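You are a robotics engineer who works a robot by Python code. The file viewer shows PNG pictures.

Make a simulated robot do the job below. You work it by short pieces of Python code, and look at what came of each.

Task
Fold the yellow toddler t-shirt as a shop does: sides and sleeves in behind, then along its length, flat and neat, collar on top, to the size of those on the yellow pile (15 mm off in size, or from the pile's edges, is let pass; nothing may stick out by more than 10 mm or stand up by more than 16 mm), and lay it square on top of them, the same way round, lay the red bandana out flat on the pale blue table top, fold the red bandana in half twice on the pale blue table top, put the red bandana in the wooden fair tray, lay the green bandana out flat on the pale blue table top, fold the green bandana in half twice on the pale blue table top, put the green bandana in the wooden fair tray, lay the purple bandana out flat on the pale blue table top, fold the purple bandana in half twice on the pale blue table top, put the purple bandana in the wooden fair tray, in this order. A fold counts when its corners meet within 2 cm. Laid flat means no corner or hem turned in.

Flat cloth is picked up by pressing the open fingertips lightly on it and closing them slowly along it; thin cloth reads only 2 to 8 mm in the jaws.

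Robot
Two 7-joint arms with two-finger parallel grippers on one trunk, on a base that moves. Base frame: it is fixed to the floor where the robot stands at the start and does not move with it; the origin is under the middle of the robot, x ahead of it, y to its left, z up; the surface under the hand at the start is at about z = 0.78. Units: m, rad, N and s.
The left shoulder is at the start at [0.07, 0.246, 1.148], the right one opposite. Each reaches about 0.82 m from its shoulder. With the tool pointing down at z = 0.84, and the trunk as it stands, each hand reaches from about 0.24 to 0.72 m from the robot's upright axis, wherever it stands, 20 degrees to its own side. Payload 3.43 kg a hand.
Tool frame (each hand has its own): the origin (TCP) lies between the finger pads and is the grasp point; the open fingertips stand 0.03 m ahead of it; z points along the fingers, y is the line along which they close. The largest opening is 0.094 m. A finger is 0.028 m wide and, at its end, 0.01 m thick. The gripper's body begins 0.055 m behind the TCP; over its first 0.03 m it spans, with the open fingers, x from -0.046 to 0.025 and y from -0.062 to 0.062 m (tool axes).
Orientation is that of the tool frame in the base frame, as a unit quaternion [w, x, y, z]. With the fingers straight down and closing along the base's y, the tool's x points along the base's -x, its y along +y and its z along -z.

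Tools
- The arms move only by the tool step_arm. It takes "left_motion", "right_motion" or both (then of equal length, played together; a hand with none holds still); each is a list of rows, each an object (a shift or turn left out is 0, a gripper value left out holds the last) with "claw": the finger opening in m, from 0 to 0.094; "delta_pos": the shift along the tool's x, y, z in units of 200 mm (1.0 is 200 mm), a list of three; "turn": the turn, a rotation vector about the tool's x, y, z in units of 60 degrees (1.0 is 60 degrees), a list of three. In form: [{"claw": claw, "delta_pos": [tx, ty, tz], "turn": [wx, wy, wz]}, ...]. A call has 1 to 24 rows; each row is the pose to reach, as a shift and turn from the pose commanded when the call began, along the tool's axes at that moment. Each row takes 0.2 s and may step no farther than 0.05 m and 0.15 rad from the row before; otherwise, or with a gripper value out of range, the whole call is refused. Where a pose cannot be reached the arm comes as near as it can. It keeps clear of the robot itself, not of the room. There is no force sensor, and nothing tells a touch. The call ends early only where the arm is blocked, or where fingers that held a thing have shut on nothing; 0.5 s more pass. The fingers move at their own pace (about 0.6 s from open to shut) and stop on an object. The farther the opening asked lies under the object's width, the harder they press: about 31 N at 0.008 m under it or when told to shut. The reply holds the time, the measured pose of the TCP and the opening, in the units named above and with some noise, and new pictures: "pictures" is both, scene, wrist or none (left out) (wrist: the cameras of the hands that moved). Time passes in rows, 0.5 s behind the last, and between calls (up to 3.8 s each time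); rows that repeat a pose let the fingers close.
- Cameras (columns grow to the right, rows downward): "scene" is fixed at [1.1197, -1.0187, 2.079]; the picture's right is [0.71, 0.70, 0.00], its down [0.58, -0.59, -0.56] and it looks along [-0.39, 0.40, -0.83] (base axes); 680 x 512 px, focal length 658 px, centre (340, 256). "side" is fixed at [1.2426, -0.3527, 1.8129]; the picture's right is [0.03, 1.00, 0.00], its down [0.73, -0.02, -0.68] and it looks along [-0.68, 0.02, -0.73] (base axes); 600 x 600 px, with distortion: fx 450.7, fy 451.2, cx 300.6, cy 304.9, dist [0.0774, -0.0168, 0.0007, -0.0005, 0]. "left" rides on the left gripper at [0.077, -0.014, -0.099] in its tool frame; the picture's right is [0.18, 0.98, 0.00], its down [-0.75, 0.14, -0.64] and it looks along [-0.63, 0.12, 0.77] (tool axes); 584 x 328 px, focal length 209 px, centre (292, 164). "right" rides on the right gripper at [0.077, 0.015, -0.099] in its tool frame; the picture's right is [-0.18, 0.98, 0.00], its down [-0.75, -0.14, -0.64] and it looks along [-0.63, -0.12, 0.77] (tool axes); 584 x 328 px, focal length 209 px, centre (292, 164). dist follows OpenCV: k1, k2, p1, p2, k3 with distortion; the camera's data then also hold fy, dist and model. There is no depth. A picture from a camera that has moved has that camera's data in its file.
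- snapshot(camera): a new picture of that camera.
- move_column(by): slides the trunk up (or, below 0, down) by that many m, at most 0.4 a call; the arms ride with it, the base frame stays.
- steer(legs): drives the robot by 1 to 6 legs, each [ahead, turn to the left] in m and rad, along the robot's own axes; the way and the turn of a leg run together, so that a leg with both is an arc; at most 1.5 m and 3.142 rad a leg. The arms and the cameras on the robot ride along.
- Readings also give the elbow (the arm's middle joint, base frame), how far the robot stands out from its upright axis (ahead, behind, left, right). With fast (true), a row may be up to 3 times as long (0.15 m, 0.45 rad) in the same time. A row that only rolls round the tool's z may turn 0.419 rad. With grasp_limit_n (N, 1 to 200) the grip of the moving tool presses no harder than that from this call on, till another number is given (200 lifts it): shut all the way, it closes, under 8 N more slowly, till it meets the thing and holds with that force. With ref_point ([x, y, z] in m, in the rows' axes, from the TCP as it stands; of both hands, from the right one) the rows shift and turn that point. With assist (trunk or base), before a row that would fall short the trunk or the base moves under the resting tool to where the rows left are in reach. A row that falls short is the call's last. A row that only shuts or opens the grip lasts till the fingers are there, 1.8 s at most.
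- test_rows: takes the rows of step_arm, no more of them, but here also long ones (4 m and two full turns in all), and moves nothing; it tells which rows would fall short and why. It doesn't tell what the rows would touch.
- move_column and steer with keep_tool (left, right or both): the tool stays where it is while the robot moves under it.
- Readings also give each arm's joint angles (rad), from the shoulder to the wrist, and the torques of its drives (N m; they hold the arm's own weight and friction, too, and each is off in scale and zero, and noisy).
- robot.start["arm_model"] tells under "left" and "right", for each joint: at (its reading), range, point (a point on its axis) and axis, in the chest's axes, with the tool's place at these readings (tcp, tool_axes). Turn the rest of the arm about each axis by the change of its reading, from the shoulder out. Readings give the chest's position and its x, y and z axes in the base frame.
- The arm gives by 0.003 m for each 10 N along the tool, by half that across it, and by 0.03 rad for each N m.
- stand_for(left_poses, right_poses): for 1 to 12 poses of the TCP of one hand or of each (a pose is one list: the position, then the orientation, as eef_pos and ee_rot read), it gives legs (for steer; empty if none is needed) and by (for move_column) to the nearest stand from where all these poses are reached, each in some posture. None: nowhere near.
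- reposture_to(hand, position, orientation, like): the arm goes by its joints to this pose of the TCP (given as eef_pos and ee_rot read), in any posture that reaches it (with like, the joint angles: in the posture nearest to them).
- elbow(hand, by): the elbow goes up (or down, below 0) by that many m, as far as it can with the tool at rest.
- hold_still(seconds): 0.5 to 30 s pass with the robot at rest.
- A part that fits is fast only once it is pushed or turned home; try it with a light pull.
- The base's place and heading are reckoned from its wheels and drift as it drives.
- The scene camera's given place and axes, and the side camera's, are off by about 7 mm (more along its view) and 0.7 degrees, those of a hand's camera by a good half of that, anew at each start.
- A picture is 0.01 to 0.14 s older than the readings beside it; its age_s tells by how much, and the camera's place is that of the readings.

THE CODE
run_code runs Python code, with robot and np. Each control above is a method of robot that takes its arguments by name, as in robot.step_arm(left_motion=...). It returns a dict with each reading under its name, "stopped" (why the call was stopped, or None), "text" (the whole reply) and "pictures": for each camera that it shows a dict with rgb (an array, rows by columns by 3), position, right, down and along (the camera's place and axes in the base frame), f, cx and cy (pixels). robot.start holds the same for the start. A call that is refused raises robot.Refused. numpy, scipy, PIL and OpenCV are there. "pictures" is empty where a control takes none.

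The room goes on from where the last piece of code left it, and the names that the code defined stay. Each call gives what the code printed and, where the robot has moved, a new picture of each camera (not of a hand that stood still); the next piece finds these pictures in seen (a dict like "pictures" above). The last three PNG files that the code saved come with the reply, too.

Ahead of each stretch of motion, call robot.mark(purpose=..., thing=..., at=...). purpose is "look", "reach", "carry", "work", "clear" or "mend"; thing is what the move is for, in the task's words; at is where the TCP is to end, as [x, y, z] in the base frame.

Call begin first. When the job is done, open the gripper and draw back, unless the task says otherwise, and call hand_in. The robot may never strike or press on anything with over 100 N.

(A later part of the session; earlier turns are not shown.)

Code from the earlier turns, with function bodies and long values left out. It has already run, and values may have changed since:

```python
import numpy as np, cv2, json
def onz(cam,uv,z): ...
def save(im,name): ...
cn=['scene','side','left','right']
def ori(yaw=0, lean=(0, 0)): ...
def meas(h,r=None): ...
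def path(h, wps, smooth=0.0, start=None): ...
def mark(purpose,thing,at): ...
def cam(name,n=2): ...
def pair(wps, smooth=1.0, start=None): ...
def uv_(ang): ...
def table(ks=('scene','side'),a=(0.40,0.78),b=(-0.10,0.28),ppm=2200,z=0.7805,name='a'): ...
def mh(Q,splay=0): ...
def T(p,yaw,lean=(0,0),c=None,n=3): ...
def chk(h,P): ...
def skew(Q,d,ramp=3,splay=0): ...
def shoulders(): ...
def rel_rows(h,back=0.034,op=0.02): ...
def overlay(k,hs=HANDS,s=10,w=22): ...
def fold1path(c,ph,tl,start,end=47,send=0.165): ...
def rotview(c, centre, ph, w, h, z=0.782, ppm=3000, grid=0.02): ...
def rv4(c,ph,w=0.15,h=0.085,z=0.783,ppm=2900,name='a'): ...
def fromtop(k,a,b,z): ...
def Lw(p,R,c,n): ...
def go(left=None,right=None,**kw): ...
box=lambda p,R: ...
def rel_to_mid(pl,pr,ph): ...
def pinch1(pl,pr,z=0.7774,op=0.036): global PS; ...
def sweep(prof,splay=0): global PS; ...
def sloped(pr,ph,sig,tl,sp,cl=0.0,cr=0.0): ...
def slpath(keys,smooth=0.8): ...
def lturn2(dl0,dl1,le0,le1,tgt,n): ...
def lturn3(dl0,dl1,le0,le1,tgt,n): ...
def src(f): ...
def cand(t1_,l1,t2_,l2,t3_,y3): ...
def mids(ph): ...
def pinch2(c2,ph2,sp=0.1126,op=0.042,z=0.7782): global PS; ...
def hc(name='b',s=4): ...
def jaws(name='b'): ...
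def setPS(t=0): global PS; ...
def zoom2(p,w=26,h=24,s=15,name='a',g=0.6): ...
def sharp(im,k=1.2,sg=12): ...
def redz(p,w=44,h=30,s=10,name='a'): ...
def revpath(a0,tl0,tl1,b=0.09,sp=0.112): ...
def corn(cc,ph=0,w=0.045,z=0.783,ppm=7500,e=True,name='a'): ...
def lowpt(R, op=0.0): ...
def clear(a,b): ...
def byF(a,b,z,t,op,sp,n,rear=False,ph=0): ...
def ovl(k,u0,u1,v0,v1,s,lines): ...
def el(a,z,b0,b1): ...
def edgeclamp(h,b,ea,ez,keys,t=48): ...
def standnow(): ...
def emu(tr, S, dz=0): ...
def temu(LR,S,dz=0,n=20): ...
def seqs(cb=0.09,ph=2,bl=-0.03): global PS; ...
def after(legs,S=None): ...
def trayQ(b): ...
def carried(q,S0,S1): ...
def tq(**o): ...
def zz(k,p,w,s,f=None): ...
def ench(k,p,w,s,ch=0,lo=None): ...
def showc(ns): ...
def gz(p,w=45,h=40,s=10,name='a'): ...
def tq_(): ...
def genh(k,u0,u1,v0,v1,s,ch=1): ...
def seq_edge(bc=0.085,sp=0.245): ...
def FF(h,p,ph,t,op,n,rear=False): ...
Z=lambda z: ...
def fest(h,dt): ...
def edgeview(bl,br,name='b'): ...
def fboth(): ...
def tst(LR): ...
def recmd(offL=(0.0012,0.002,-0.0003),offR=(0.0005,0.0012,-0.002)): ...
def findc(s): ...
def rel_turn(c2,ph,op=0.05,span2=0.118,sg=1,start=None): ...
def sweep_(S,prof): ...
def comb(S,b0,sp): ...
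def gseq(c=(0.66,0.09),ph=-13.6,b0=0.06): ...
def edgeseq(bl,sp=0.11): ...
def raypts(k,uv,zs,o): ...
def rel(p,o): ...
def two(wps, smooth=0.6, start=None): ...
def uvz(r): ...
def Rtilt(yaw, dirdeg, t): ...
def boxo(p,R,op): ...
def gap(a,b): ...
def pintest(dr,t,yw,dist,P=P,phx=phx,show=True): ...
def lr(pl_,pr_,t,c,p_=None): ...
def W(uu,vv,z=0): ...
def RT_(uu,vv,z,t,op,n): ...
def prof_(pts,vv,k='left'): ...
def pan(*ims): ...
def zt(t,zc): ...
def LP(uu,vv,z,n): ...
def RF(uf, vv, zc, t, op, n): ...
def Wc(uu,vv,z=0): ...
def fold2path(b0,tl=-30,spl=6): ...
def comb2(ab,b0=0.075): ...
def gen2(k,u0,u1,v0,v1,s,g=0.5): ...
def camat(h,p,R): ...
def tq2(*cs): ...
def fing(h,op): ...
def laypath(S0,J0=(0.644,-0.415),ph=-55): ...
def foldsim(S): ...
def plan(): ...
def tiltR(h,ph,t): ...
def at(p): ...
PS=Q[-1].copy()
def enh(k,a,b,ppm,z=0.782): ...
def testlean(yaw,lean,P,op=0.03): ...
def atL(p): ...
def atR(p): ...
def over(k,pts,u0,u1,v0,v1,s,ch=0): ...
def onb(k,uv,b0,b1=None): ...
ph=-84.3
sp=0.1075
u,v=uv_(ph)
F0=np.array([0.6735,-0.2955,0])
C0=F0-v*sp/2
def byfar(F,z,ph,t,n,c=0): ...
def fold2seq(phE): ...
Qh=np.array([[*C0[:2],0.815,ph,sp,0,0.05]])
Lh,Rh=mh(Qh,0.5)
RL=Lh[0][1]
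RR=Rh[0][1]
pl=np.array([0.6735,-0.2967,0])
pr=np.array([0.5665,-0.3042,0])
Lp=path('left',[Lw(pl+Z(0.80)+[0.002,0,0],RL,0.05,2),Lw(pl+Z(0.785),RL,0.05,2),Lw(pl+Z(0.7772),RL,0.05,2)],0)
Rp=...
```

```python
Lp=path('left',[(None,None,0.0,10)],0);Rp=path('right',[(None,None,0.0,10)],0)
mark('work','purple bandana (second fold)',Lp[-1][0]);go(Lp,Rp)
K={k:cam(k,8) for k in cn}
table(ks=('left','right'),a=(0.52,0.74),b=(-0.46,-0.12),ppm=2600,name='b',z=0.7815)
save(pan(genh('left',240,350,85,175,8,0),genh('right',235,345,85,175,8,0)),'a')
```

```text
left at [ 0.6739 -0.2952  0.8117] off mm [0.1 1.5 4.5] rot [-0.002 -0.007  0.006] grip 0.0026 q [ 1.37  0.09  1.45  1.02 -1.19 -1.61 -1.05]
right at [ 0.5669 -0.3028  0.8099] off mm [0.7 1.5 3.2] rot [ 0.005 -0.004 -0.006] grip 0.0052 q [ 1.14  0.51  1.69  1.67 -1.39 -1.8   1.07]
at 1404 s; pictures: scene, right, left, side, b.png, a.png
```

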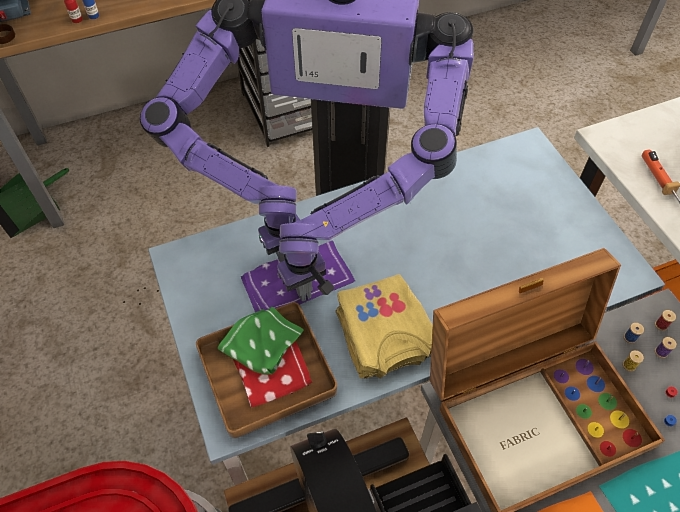

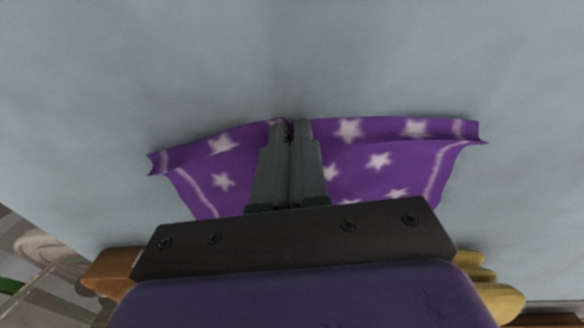

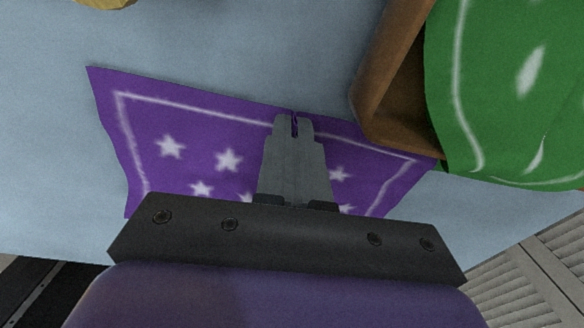

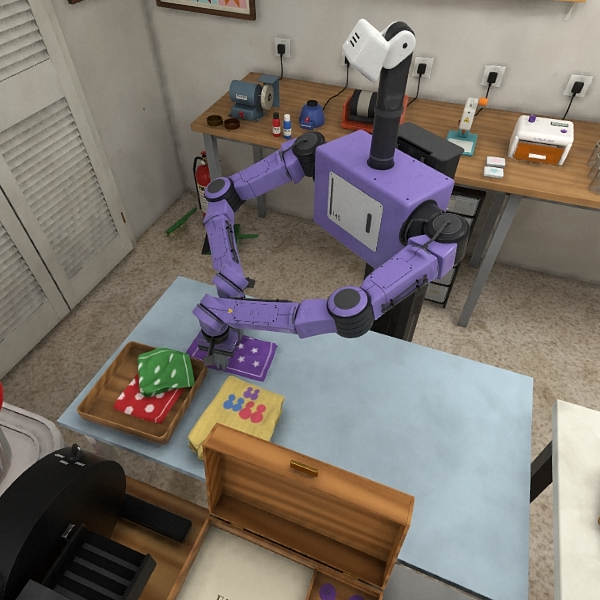

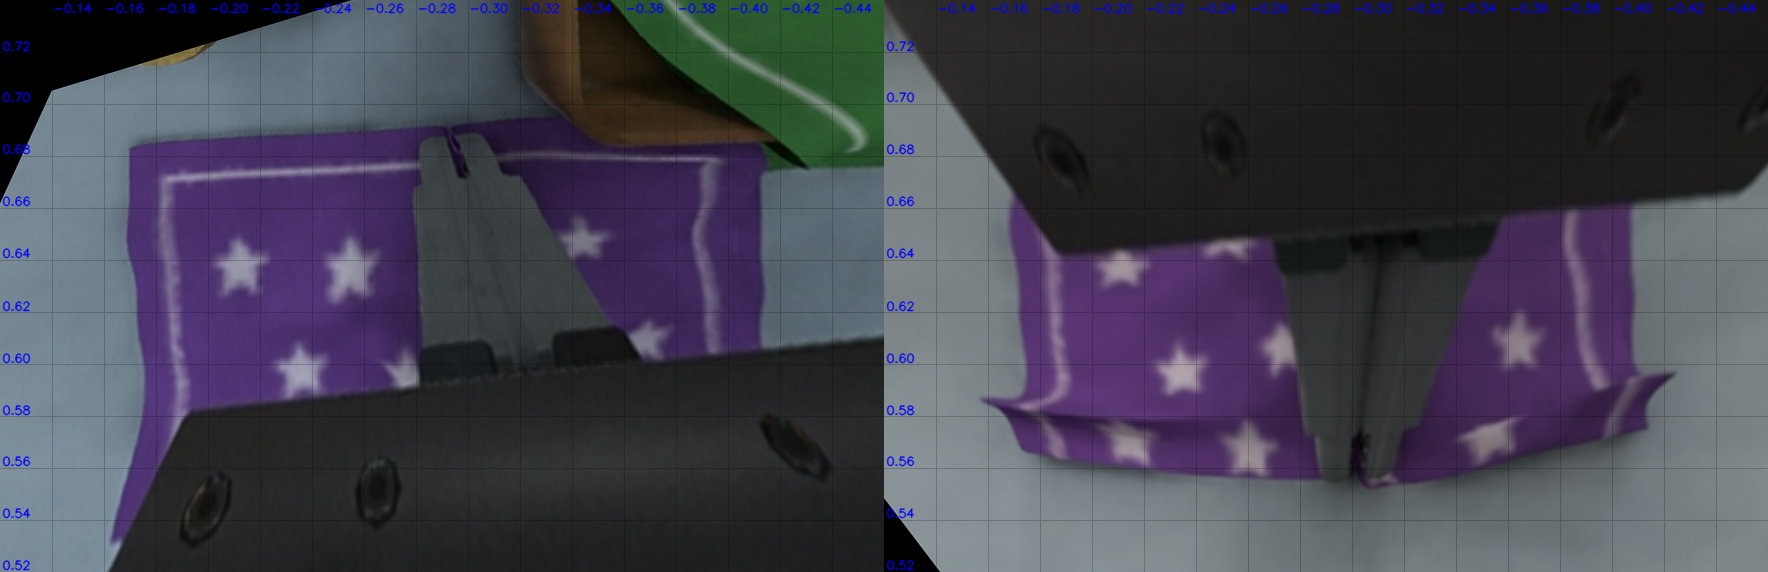

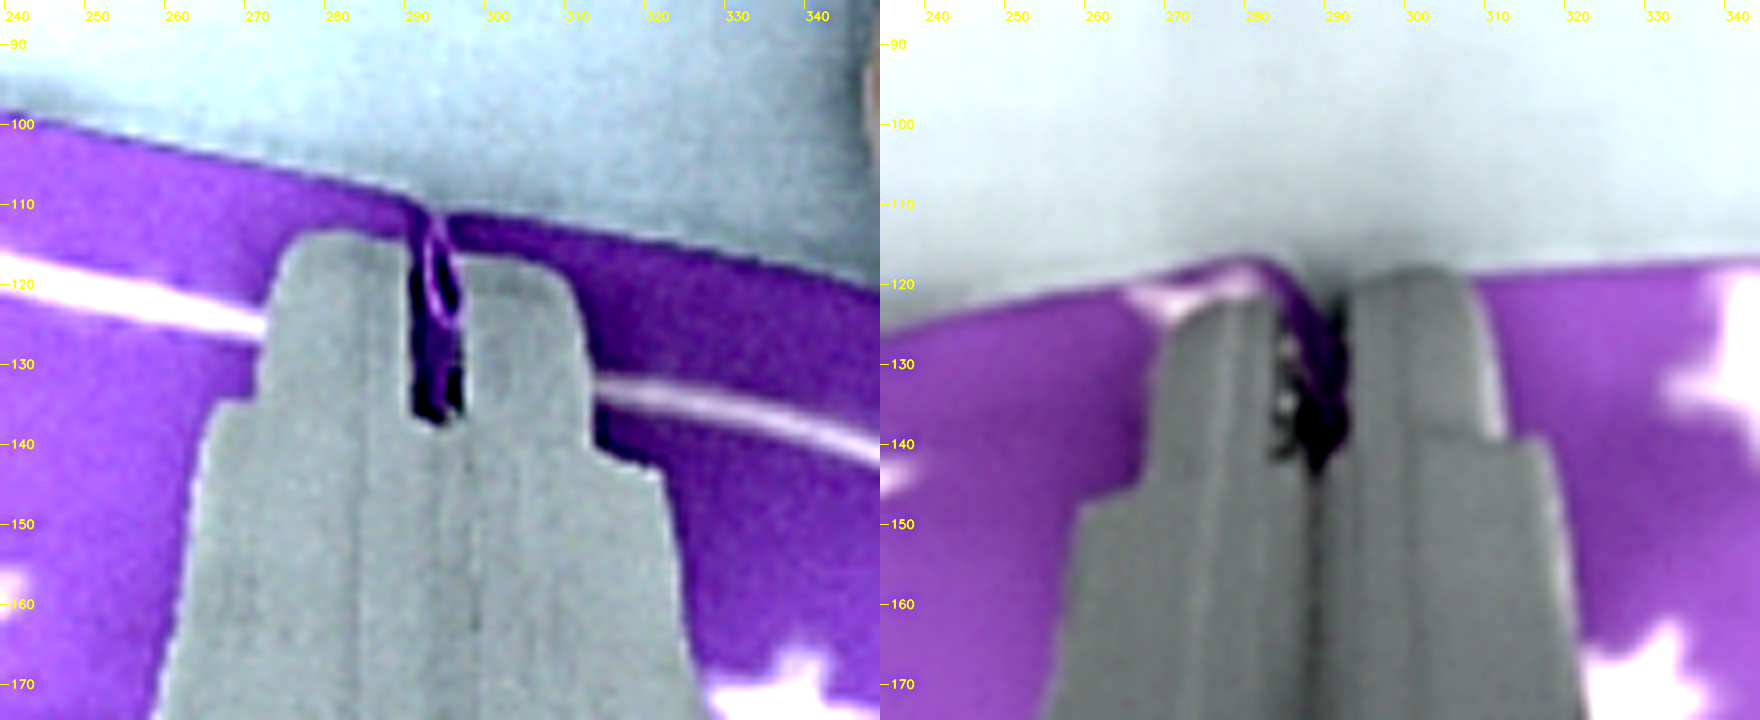

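```python
setPS(0);PS[6]=0;sp=PS[4];ph=PS[3];print(PS)
F0=np.array([0.6735,-0.2967,0])
Qa=pair([byfar((0.674,-0.301),0.80,ph,0,2),byfar((0.675,-0.315),0.832,ph+2,6,3)],0)
LR=mh(Qa,0.5);print(chk('left',LR[0]));go(*LR);PS=Qa[-1].copy()
K={k:cam(k,6) for k in cn}
save(pan(genh('left',90,450,20,200,4,0)),'a');save(genh('right',120,480,20,200,4,0),'b')
```

```text
[  0.62    -0.3005   0.777  -85.9905   0.1073   0.       0.    ]
[  0.62        -0.30045      0.77695    -85.99049846   0.10726253
   0.           0.        ]
[0.012 0.037]
left at [ 0.6758 -0.3108  0.8639] off mm [0.9 1.1 2.1] rot [-0.    -0.006  0.005] grip 0.0026 q [ 1.44  0.14  1.51  1.13 -1.19 -1.6  -1.02]
right at [ 0.5687 -0.3227  0.8615] off mm [ 1.   0.4 -0.3] rot [-0.001 -0.001 -0.005] grip 0.0023 q [ 1.25  0.53  1.68  1.73 -1.3  -1.96  1.17]
at 1405 s; pictures: scene, right, left, side, a.png, b.png
```

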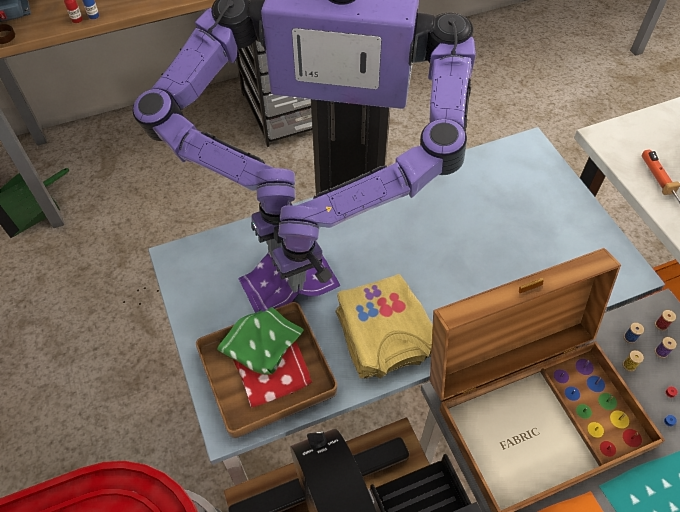

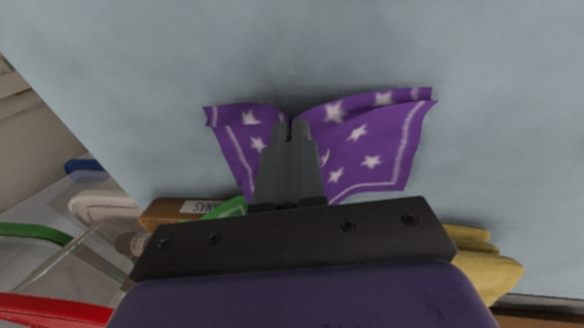

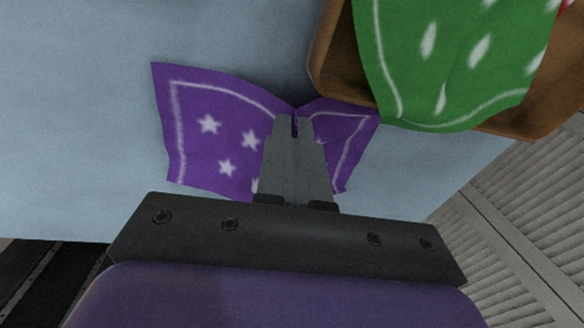

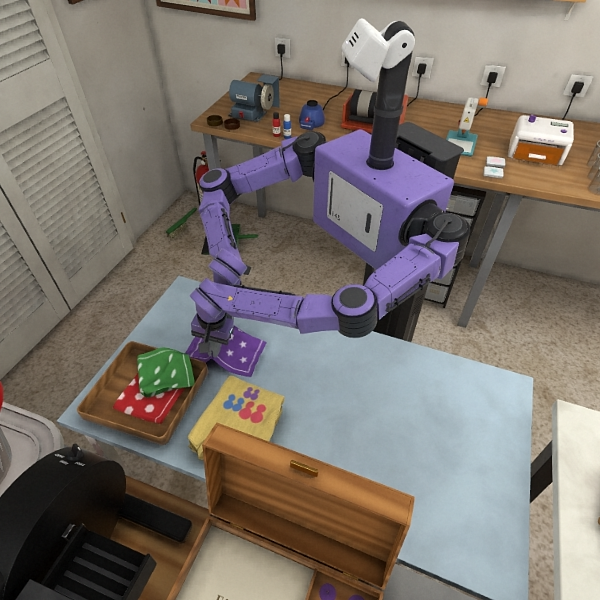

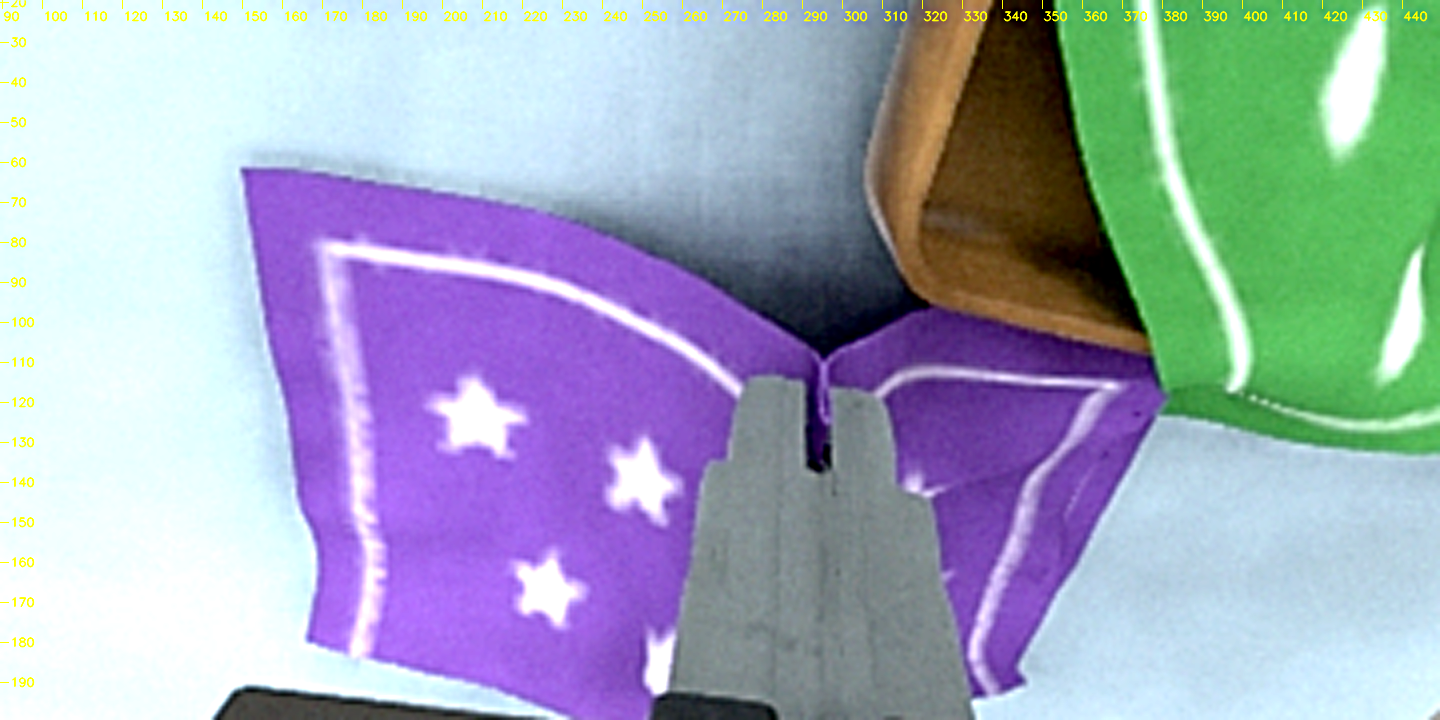

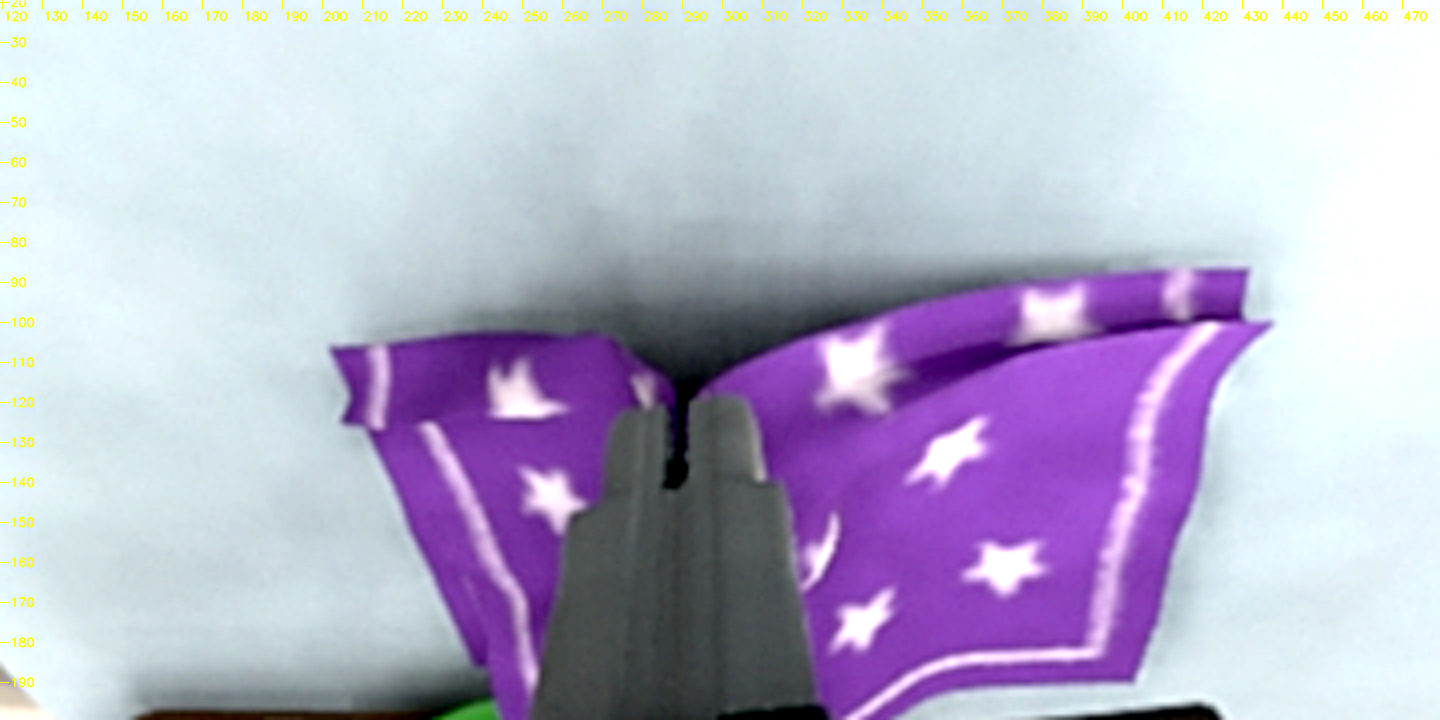

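```python
phE=-58;ph=PS[3]
Qa=pair([byfar((0.674,-0.34),0.872,ph+(phE-ph)*0.25,16,3),byfar((0.673,-0.372),0.902,ph+(phE-ph)*0.55,32,3),byfar((0.676,-0.403),0.909,ph+(phE-ph)*0.85,45,3),byfar((0.680,-0.428),0.906,phE,52,3)],0.8)
LR=mh(Qa,0.5);print(chk('left',LR[0]),tst(LR));mark('work','purple bandana (second fold)',LR[0][-1][0]);go(*LR);PS=Qa[-1].copy()
K={k:cam(k,6) for k in cn}
save(pan(genh('left',130,330,20,200,5,0),genh('right',260,460,20,200,5,0)),'a')
gz(np.array([0.65,-0.43,0.83]),w=45,h=45,s=10,name='c')
```

```text
[0.015 0.102] every row is in reach
left at [ 0.6687 -0.4066  0.9263] off mm [1.  1.2 1.8] rot [0.    0.    0.002] grip 0.0026 q [ 1.42  0.18  1.48  1.43 -2.24 -1.03 -0.15]
right at [ 0.5768 -0.4639  0.9239] off mm [ 0.5  1.  -0.6] rot [0.    0.002 0.001] grip 0.0023 q [ 1.34  0.8   1.54  1.98 -2.09 -1.9   0.75]
at 1409 s; pictures: scene, right, left, side, a.png, c.png
```

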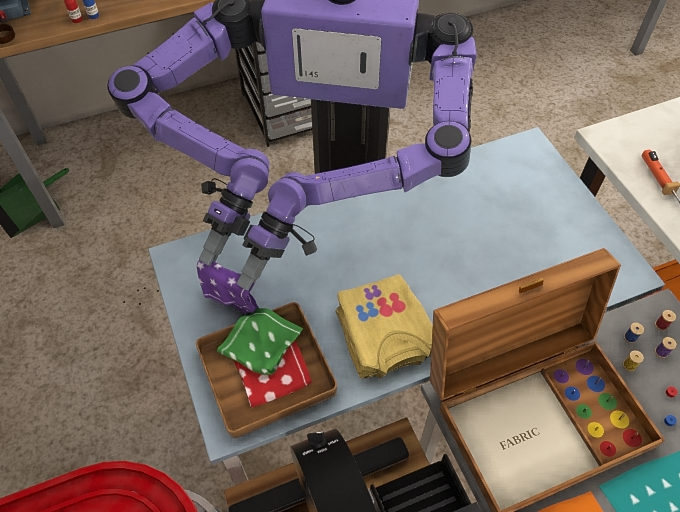

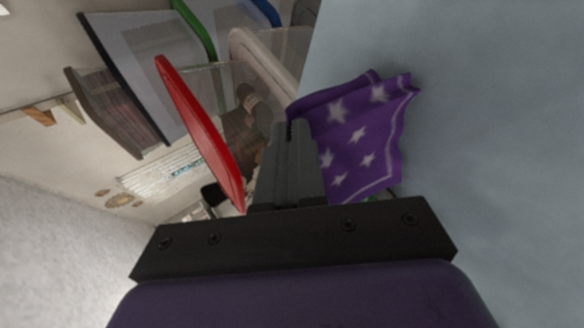

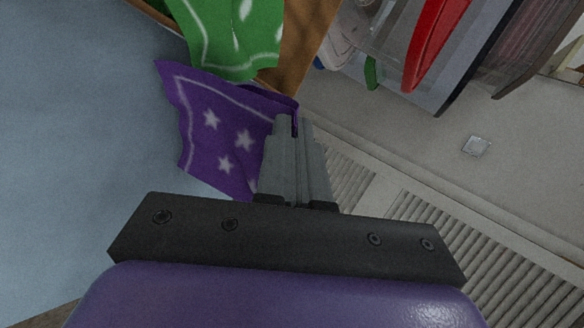

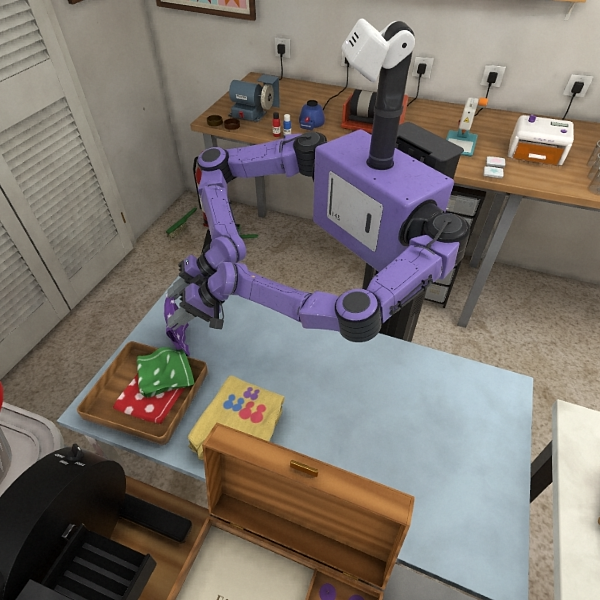

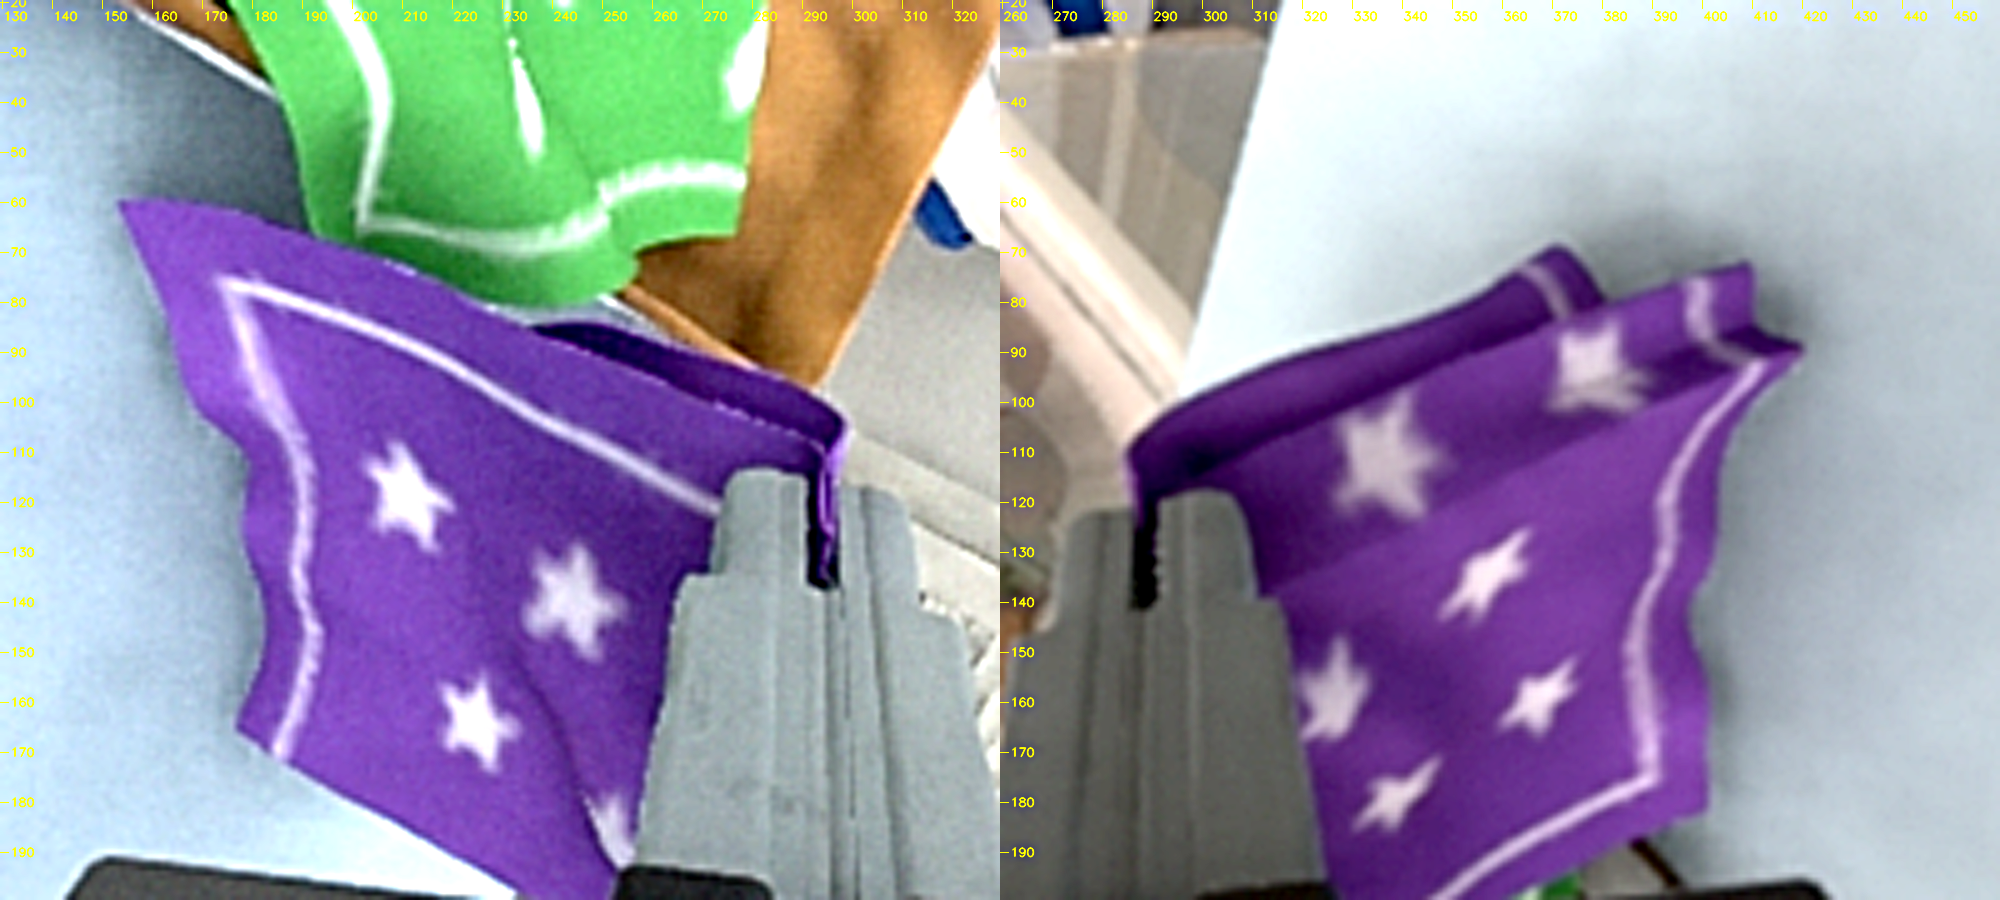

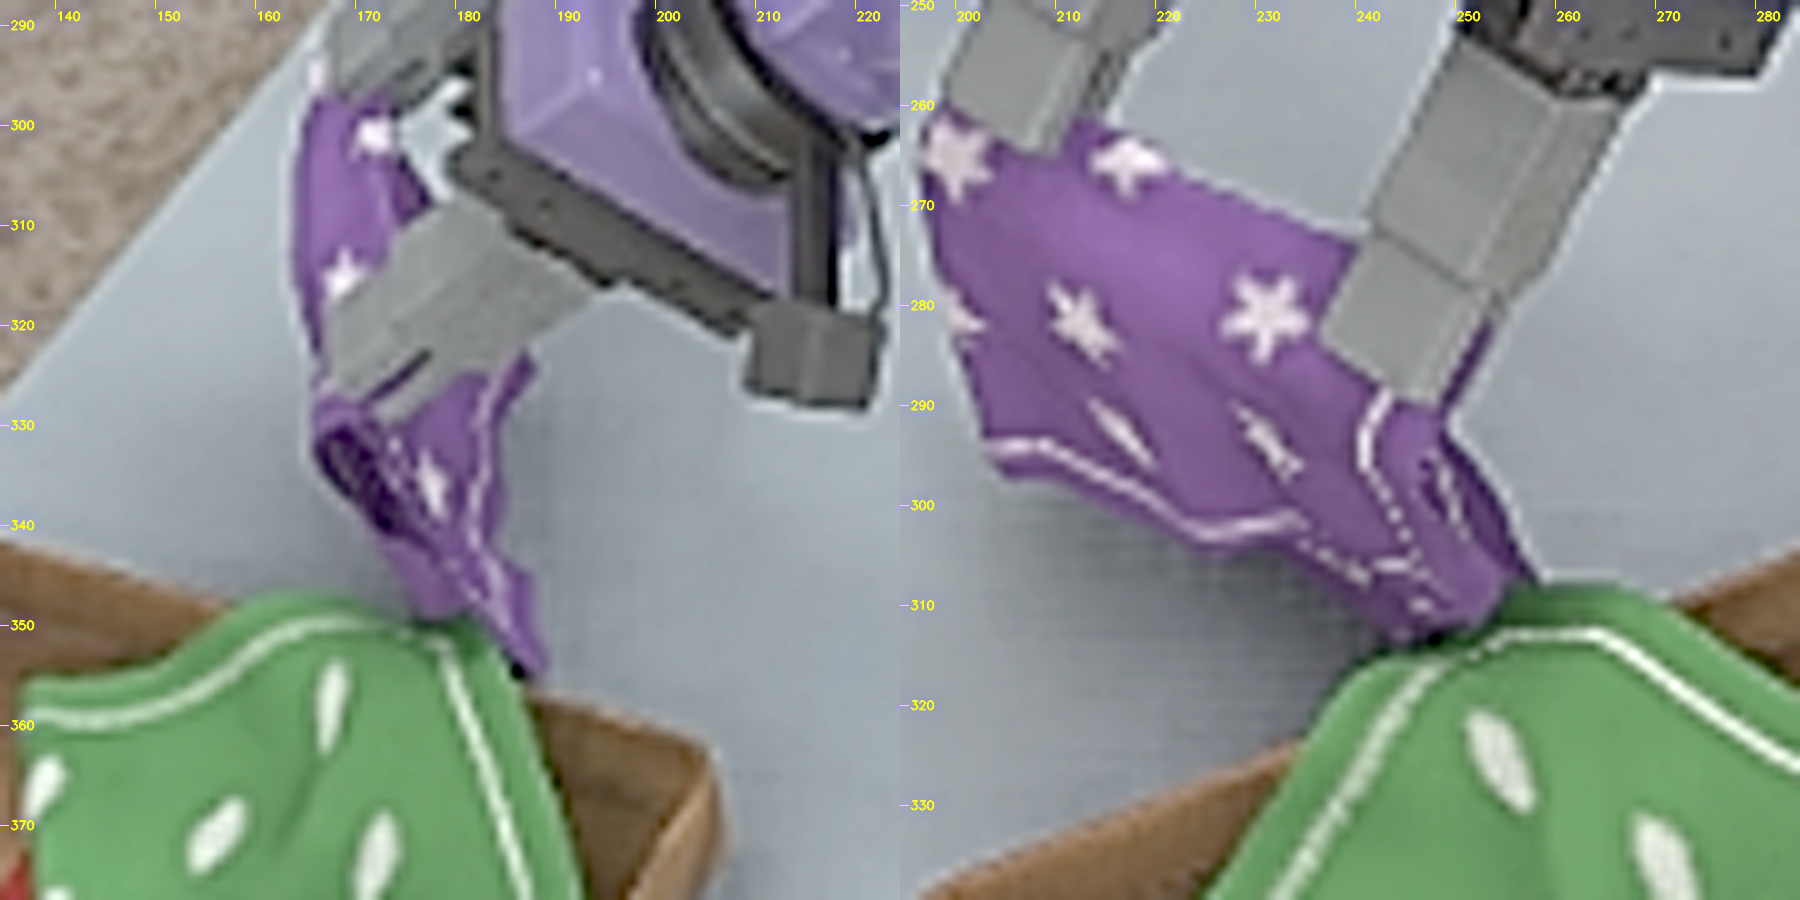

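```python
u,v=uv_(phE)
tl_=meas('left')[0]+0.03*meas('left')[1][:,2];tr_=meas('right')[0]+0.03*meas('right')[1][:,2]
def rel(p): e=np.array(p)-tl_;return (round(e@u*1e3),round(e@v*1e3),round(p[2],4))
for nm,r in [('Pb',tq(left=(153.5,60),right=(400.5,182))),('Pb',tq(left=(153.5,60),side=(188.5,357))),('fin lower',tq(left=(177,165),right=(420,89.5))),('upper near corner',tq(right=(371,68.5),scene=(203.5,297)))]:
    print(nm,r,rel(r[0]))
print('J nat',rel((0.679,-0.418,0.79)),tl_,tr_)
for z in(0.795,0.805,0.815):print(z,rel(onz(K['left'],np.array([192.,67]),z)))
```

```text
Pb (array([ 0.6779, -0.3957,  0.7826]), [0.8, 0.8]) (-28, 14, 0.7826)
Pb (array([ 0.6775, -0.402 ,  0.7689]), [1.6, 1.6]) (-23, 10, 0.7689)
fin lower (array([ 0.5816, -0.4574,  0.7813]), [1.1, 1.1]) (-27, -101, 0.7813)
upper near corner (array([ 0.5953, -0.5062,  0.7842]), [1.1, 1.1]) (22, -115, 0.7842)
J nat (-9, 3, 0.79) [ 0.68103352 -0.42675739  0.90781988] [ 0.58951494 -0.48383099  0.90539433]
0.795 (-2, 10, 0.795)
0.805 (-8, 14, 0.805)
0.815 (-14, 17, 0.815)
at 1409 s; pictures: none, as the robot has not moved
```

```python
Fh=np.array([0.681,-0.428,0])
Qa=pair([byfar(Fh+0.002*u,0.916,phE,60,2),byfar(Fh+0.004*u,0.916,phE,76,3)],0)
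J=np.array([0.675,-0.42,0])
Qb=pair([byfar(J-s*u,z,phE,t,n) for s,z,t,n in[(-0.01,0.90,76,2),(0.022,0.892,74,2),(0.05,0.873,70,2),(0.075,0.848,63,2),(0.095,0.82,54,2),(0.108,0.80,47,2)]],0,start=Qa[-1])
LR=mh(np.vstack([Qa,Qb]),0.5);print(tst(LR),[round(boxo(*x)[:-48,2].min(),3) for x in LR[0]])
LR=mh(Qa,0.5);go(*LR);PS=Qa[-1].copy()
K={k:cam(k,6) for k in cn}
save(pan(genh('left',100,330,20,200,4,0),genh('right',260,490,20,200,4,0)),'a')
gz(np.array([0.65,-0.43,0.83]),w=45,h=45,s=10,name='c')
```

```text
every row is in reach [0.907, 0.905, 0.895, 0.886, 0.876, 0.868, 0.86, 0.858, 0.856, 0.85, 0.844, 0.837, 0.831, 0.825, 0.82, 0.816, 0.812]
left at [ 0.6691 -0.405   0.9246] off mm [1.2 1.6 1.3] rot [-0.002 -0.008  0.008] grip 0.0026 q [ 1.82 -0.04  0.78  1.51 -2.84 -1.01  1.06]
right at [ 0.577  -0.4623  0.9233] off mm [0.5 1.3 0. ] rot [ 0.006 -0.003 -0.001] grip 0.0023 q [ 1.26  0.74  1.4   1.97 -2.52 -2.07  1.  ]
at 1411 s; pictures: scene, right, left, side, a.png, c.png
```

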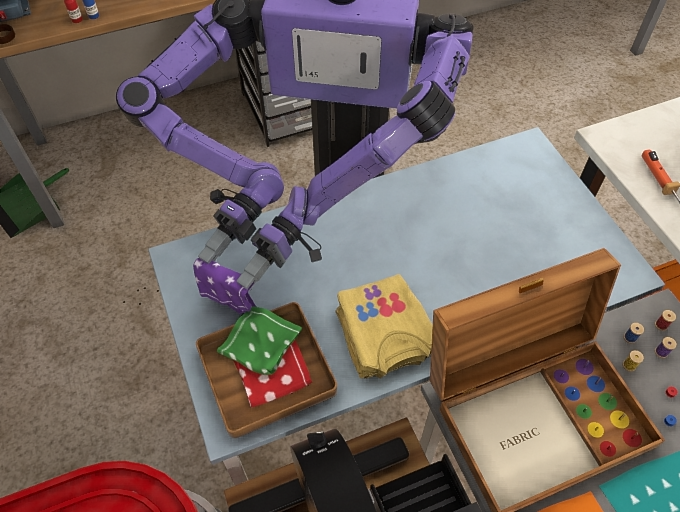

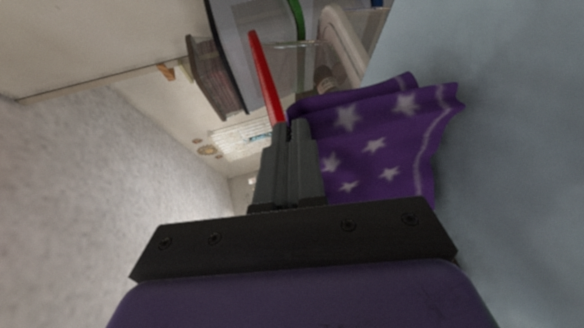

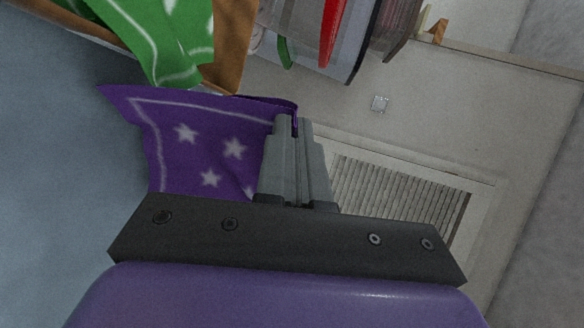

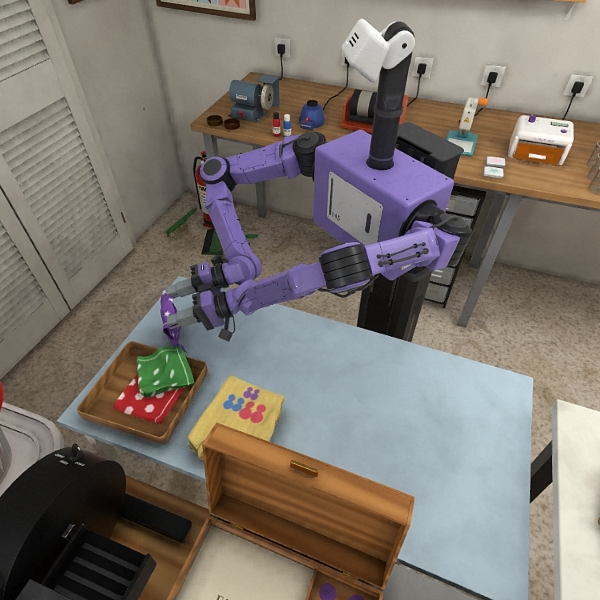

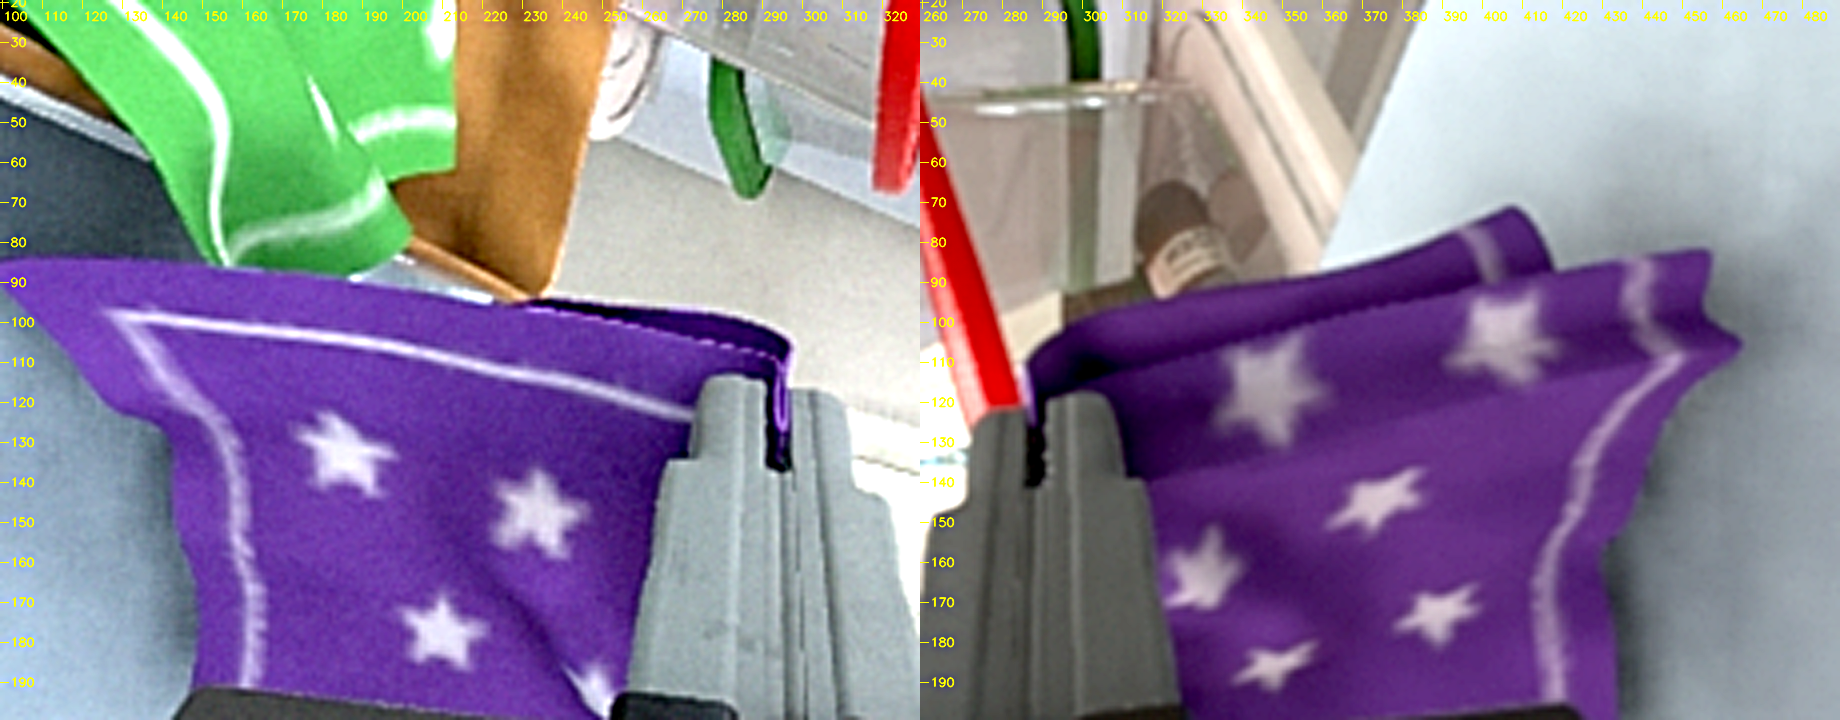

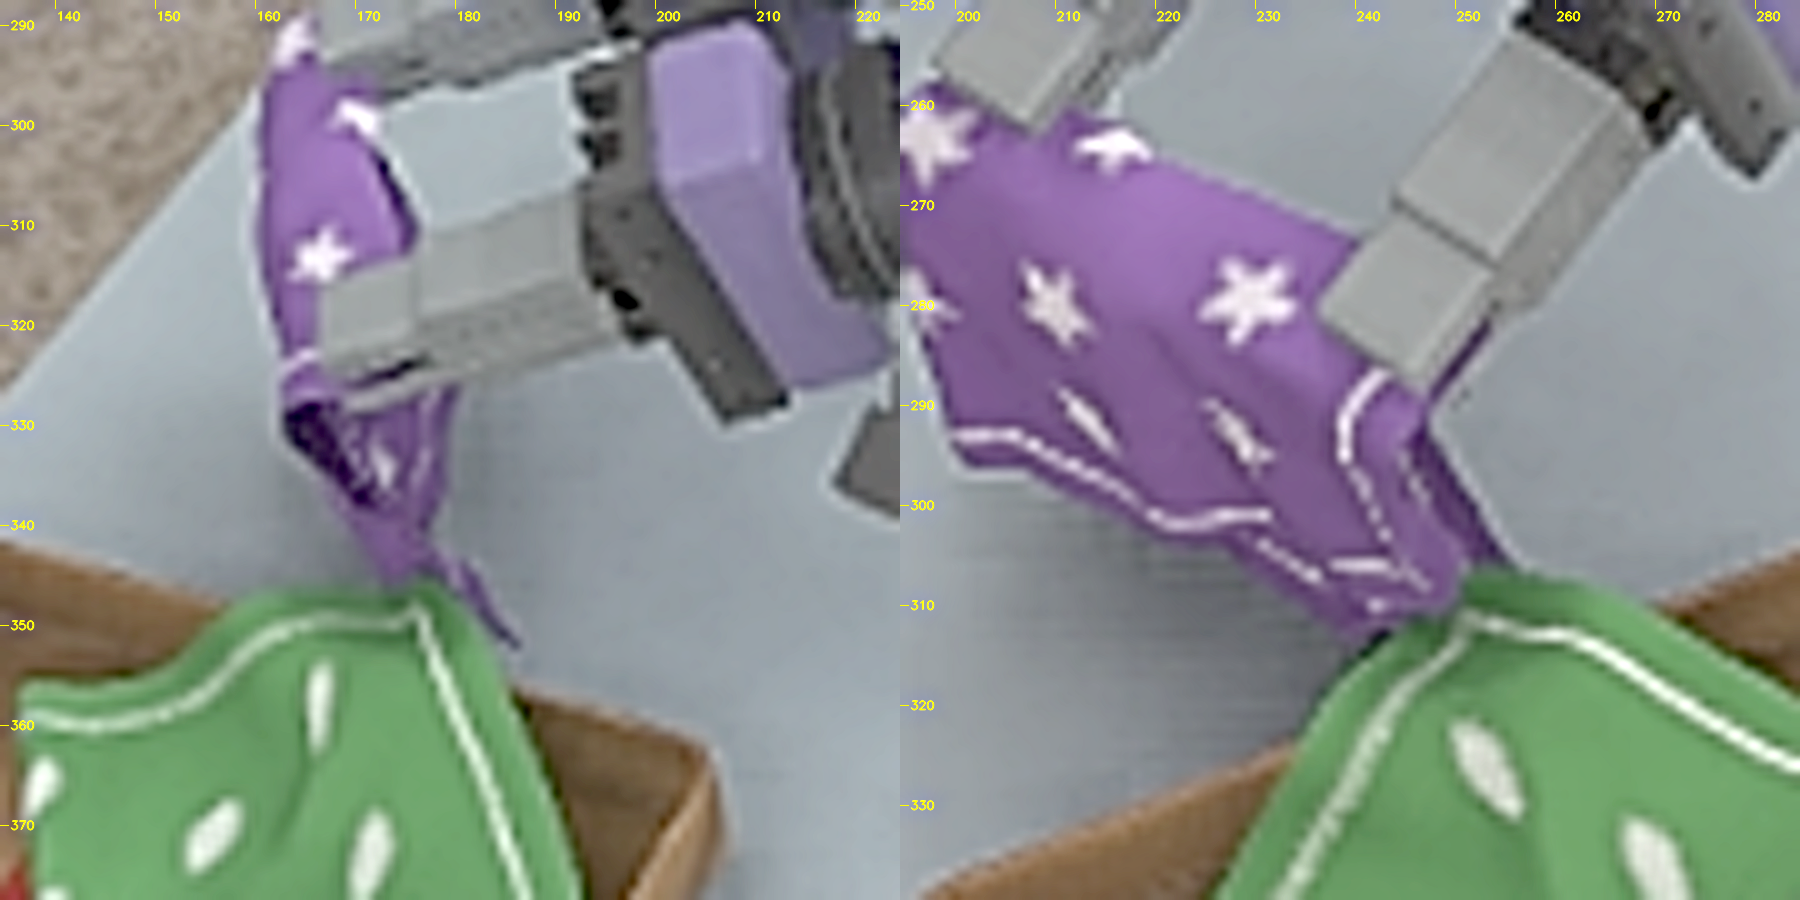

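```python
tl_=meas('left')[0]+0.03*meas('left')[1][:,2];tr_=meas('right')[0]+0.03*meas('right')[1][:,2]
for nm,r in [('Pb',tq(left=(96,86.5),side=(187,352.8))),('upper near corner',tq(right=(407,71),scene=(200.5,296.5)))]:
    print(nm,r,rel(r[0]))
for z in(0.785,0.79,0.795,0.80):
    print(z,'Pb',rel(onz(K['left'],np.array([96,86.5]),z)),'hem',rel(onz(K['left'],np.array([141.,127]),z)),rel(onz(K['left'],np.array([148.,175]),z)),'fin',rel(onz(K['right'],np.array([465.,105]),z)),'inner',rel(onz(K['right'],np.array([457.,82]),z)),'hemR',rel(onz(K['right'],np.array([431.,158]),z)))
print(tl_)
```

```text
Pb (array([ 0.6793, -0.4005,  0.7938]), [2.5, 2.5]) (-28, 11, 0.7938)
upper near corner (array([ 0.6011, -0.5155,  0.802 ]), [2.6, 2.6]) (29, -116, 0.802)
0.785 Pb (-19, 4, 0.785) hem (4, -39, 0.785) (-4, -90, 0.785) fin (-15, -100, 0.785) inner (-3, -114, 0.785) hemR (-1, -39, 0.785)
0.79 Pb (-23, 7, 0.79) hem (0, -35, 0.79) (-8, -85, 0.79) fin (-19, -103, 0.79) inner (-7, -116, 0.79) hemR (-5, -44, 0.79)
0.795 Pb (-26, 9, 0.795) hem (-4, -31, 0.795) (-12, -79, 0.795) fin (-23, -106, 0.795) inner (-11, -119, 0.795) hemR (-9, -49, 0.795)
0.8 Pb (-30, 12, 0.8) hem (-9, -27, 0.8) (-17, -74, 0.8) fin (-27, -109, 0.8) inner (-16, -121, 0.8) hemR (-14, -54, 0.8)
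[ 0.68457177 -0.42972623  0.91750973]
at 1411 s; pictures: none, as the robot has not moved
```

```python
Jn=np.array([0.679,-0.418,0])-0.004*v
def sw(prof): return pair([byfar(Jn-s*u,z,phE,t,n) for s,z,t,n in prof],0)
Qb=sw([(-0.026,0.913,78,2),(-0.025,0.904,78,2),(-0.008,0.901,78,2),(0.014,0.897,77,2)])
LR=mh(Qb,0.5);go(*LR);PS=Qb[-1].copy()
K={k:cam(k,6) for k in cn}
save(pan(genh('left',100,330,20,200,4,0),genh('right',260,490,20,200,4,0)),'a')
gz(np.array([0.65,-0.43,0.83]),w=45,h=45,s=10,name='c')
```

```text
left at [ 0.6541 -0.3825  0.9053] off mm [1.2 0.9 1.6] rot [ 0.    -0.008  0.008] grip 0.0026 q [ 1.86 -0.09  0.67  1.6  -2.83 -1.14  1.24]
right at [ 0.562  -0.4402  0.9033] off mm [ 0.5  0.2 -0.4] rot [-0.001 -0.005 -0.001] grip 0.0023 q [ 1.19  0.72  1.38  2.   -2.55 -2.18  1.09]
at 1414 s; pictures: scene, right, left, side, a.png, c.png
```

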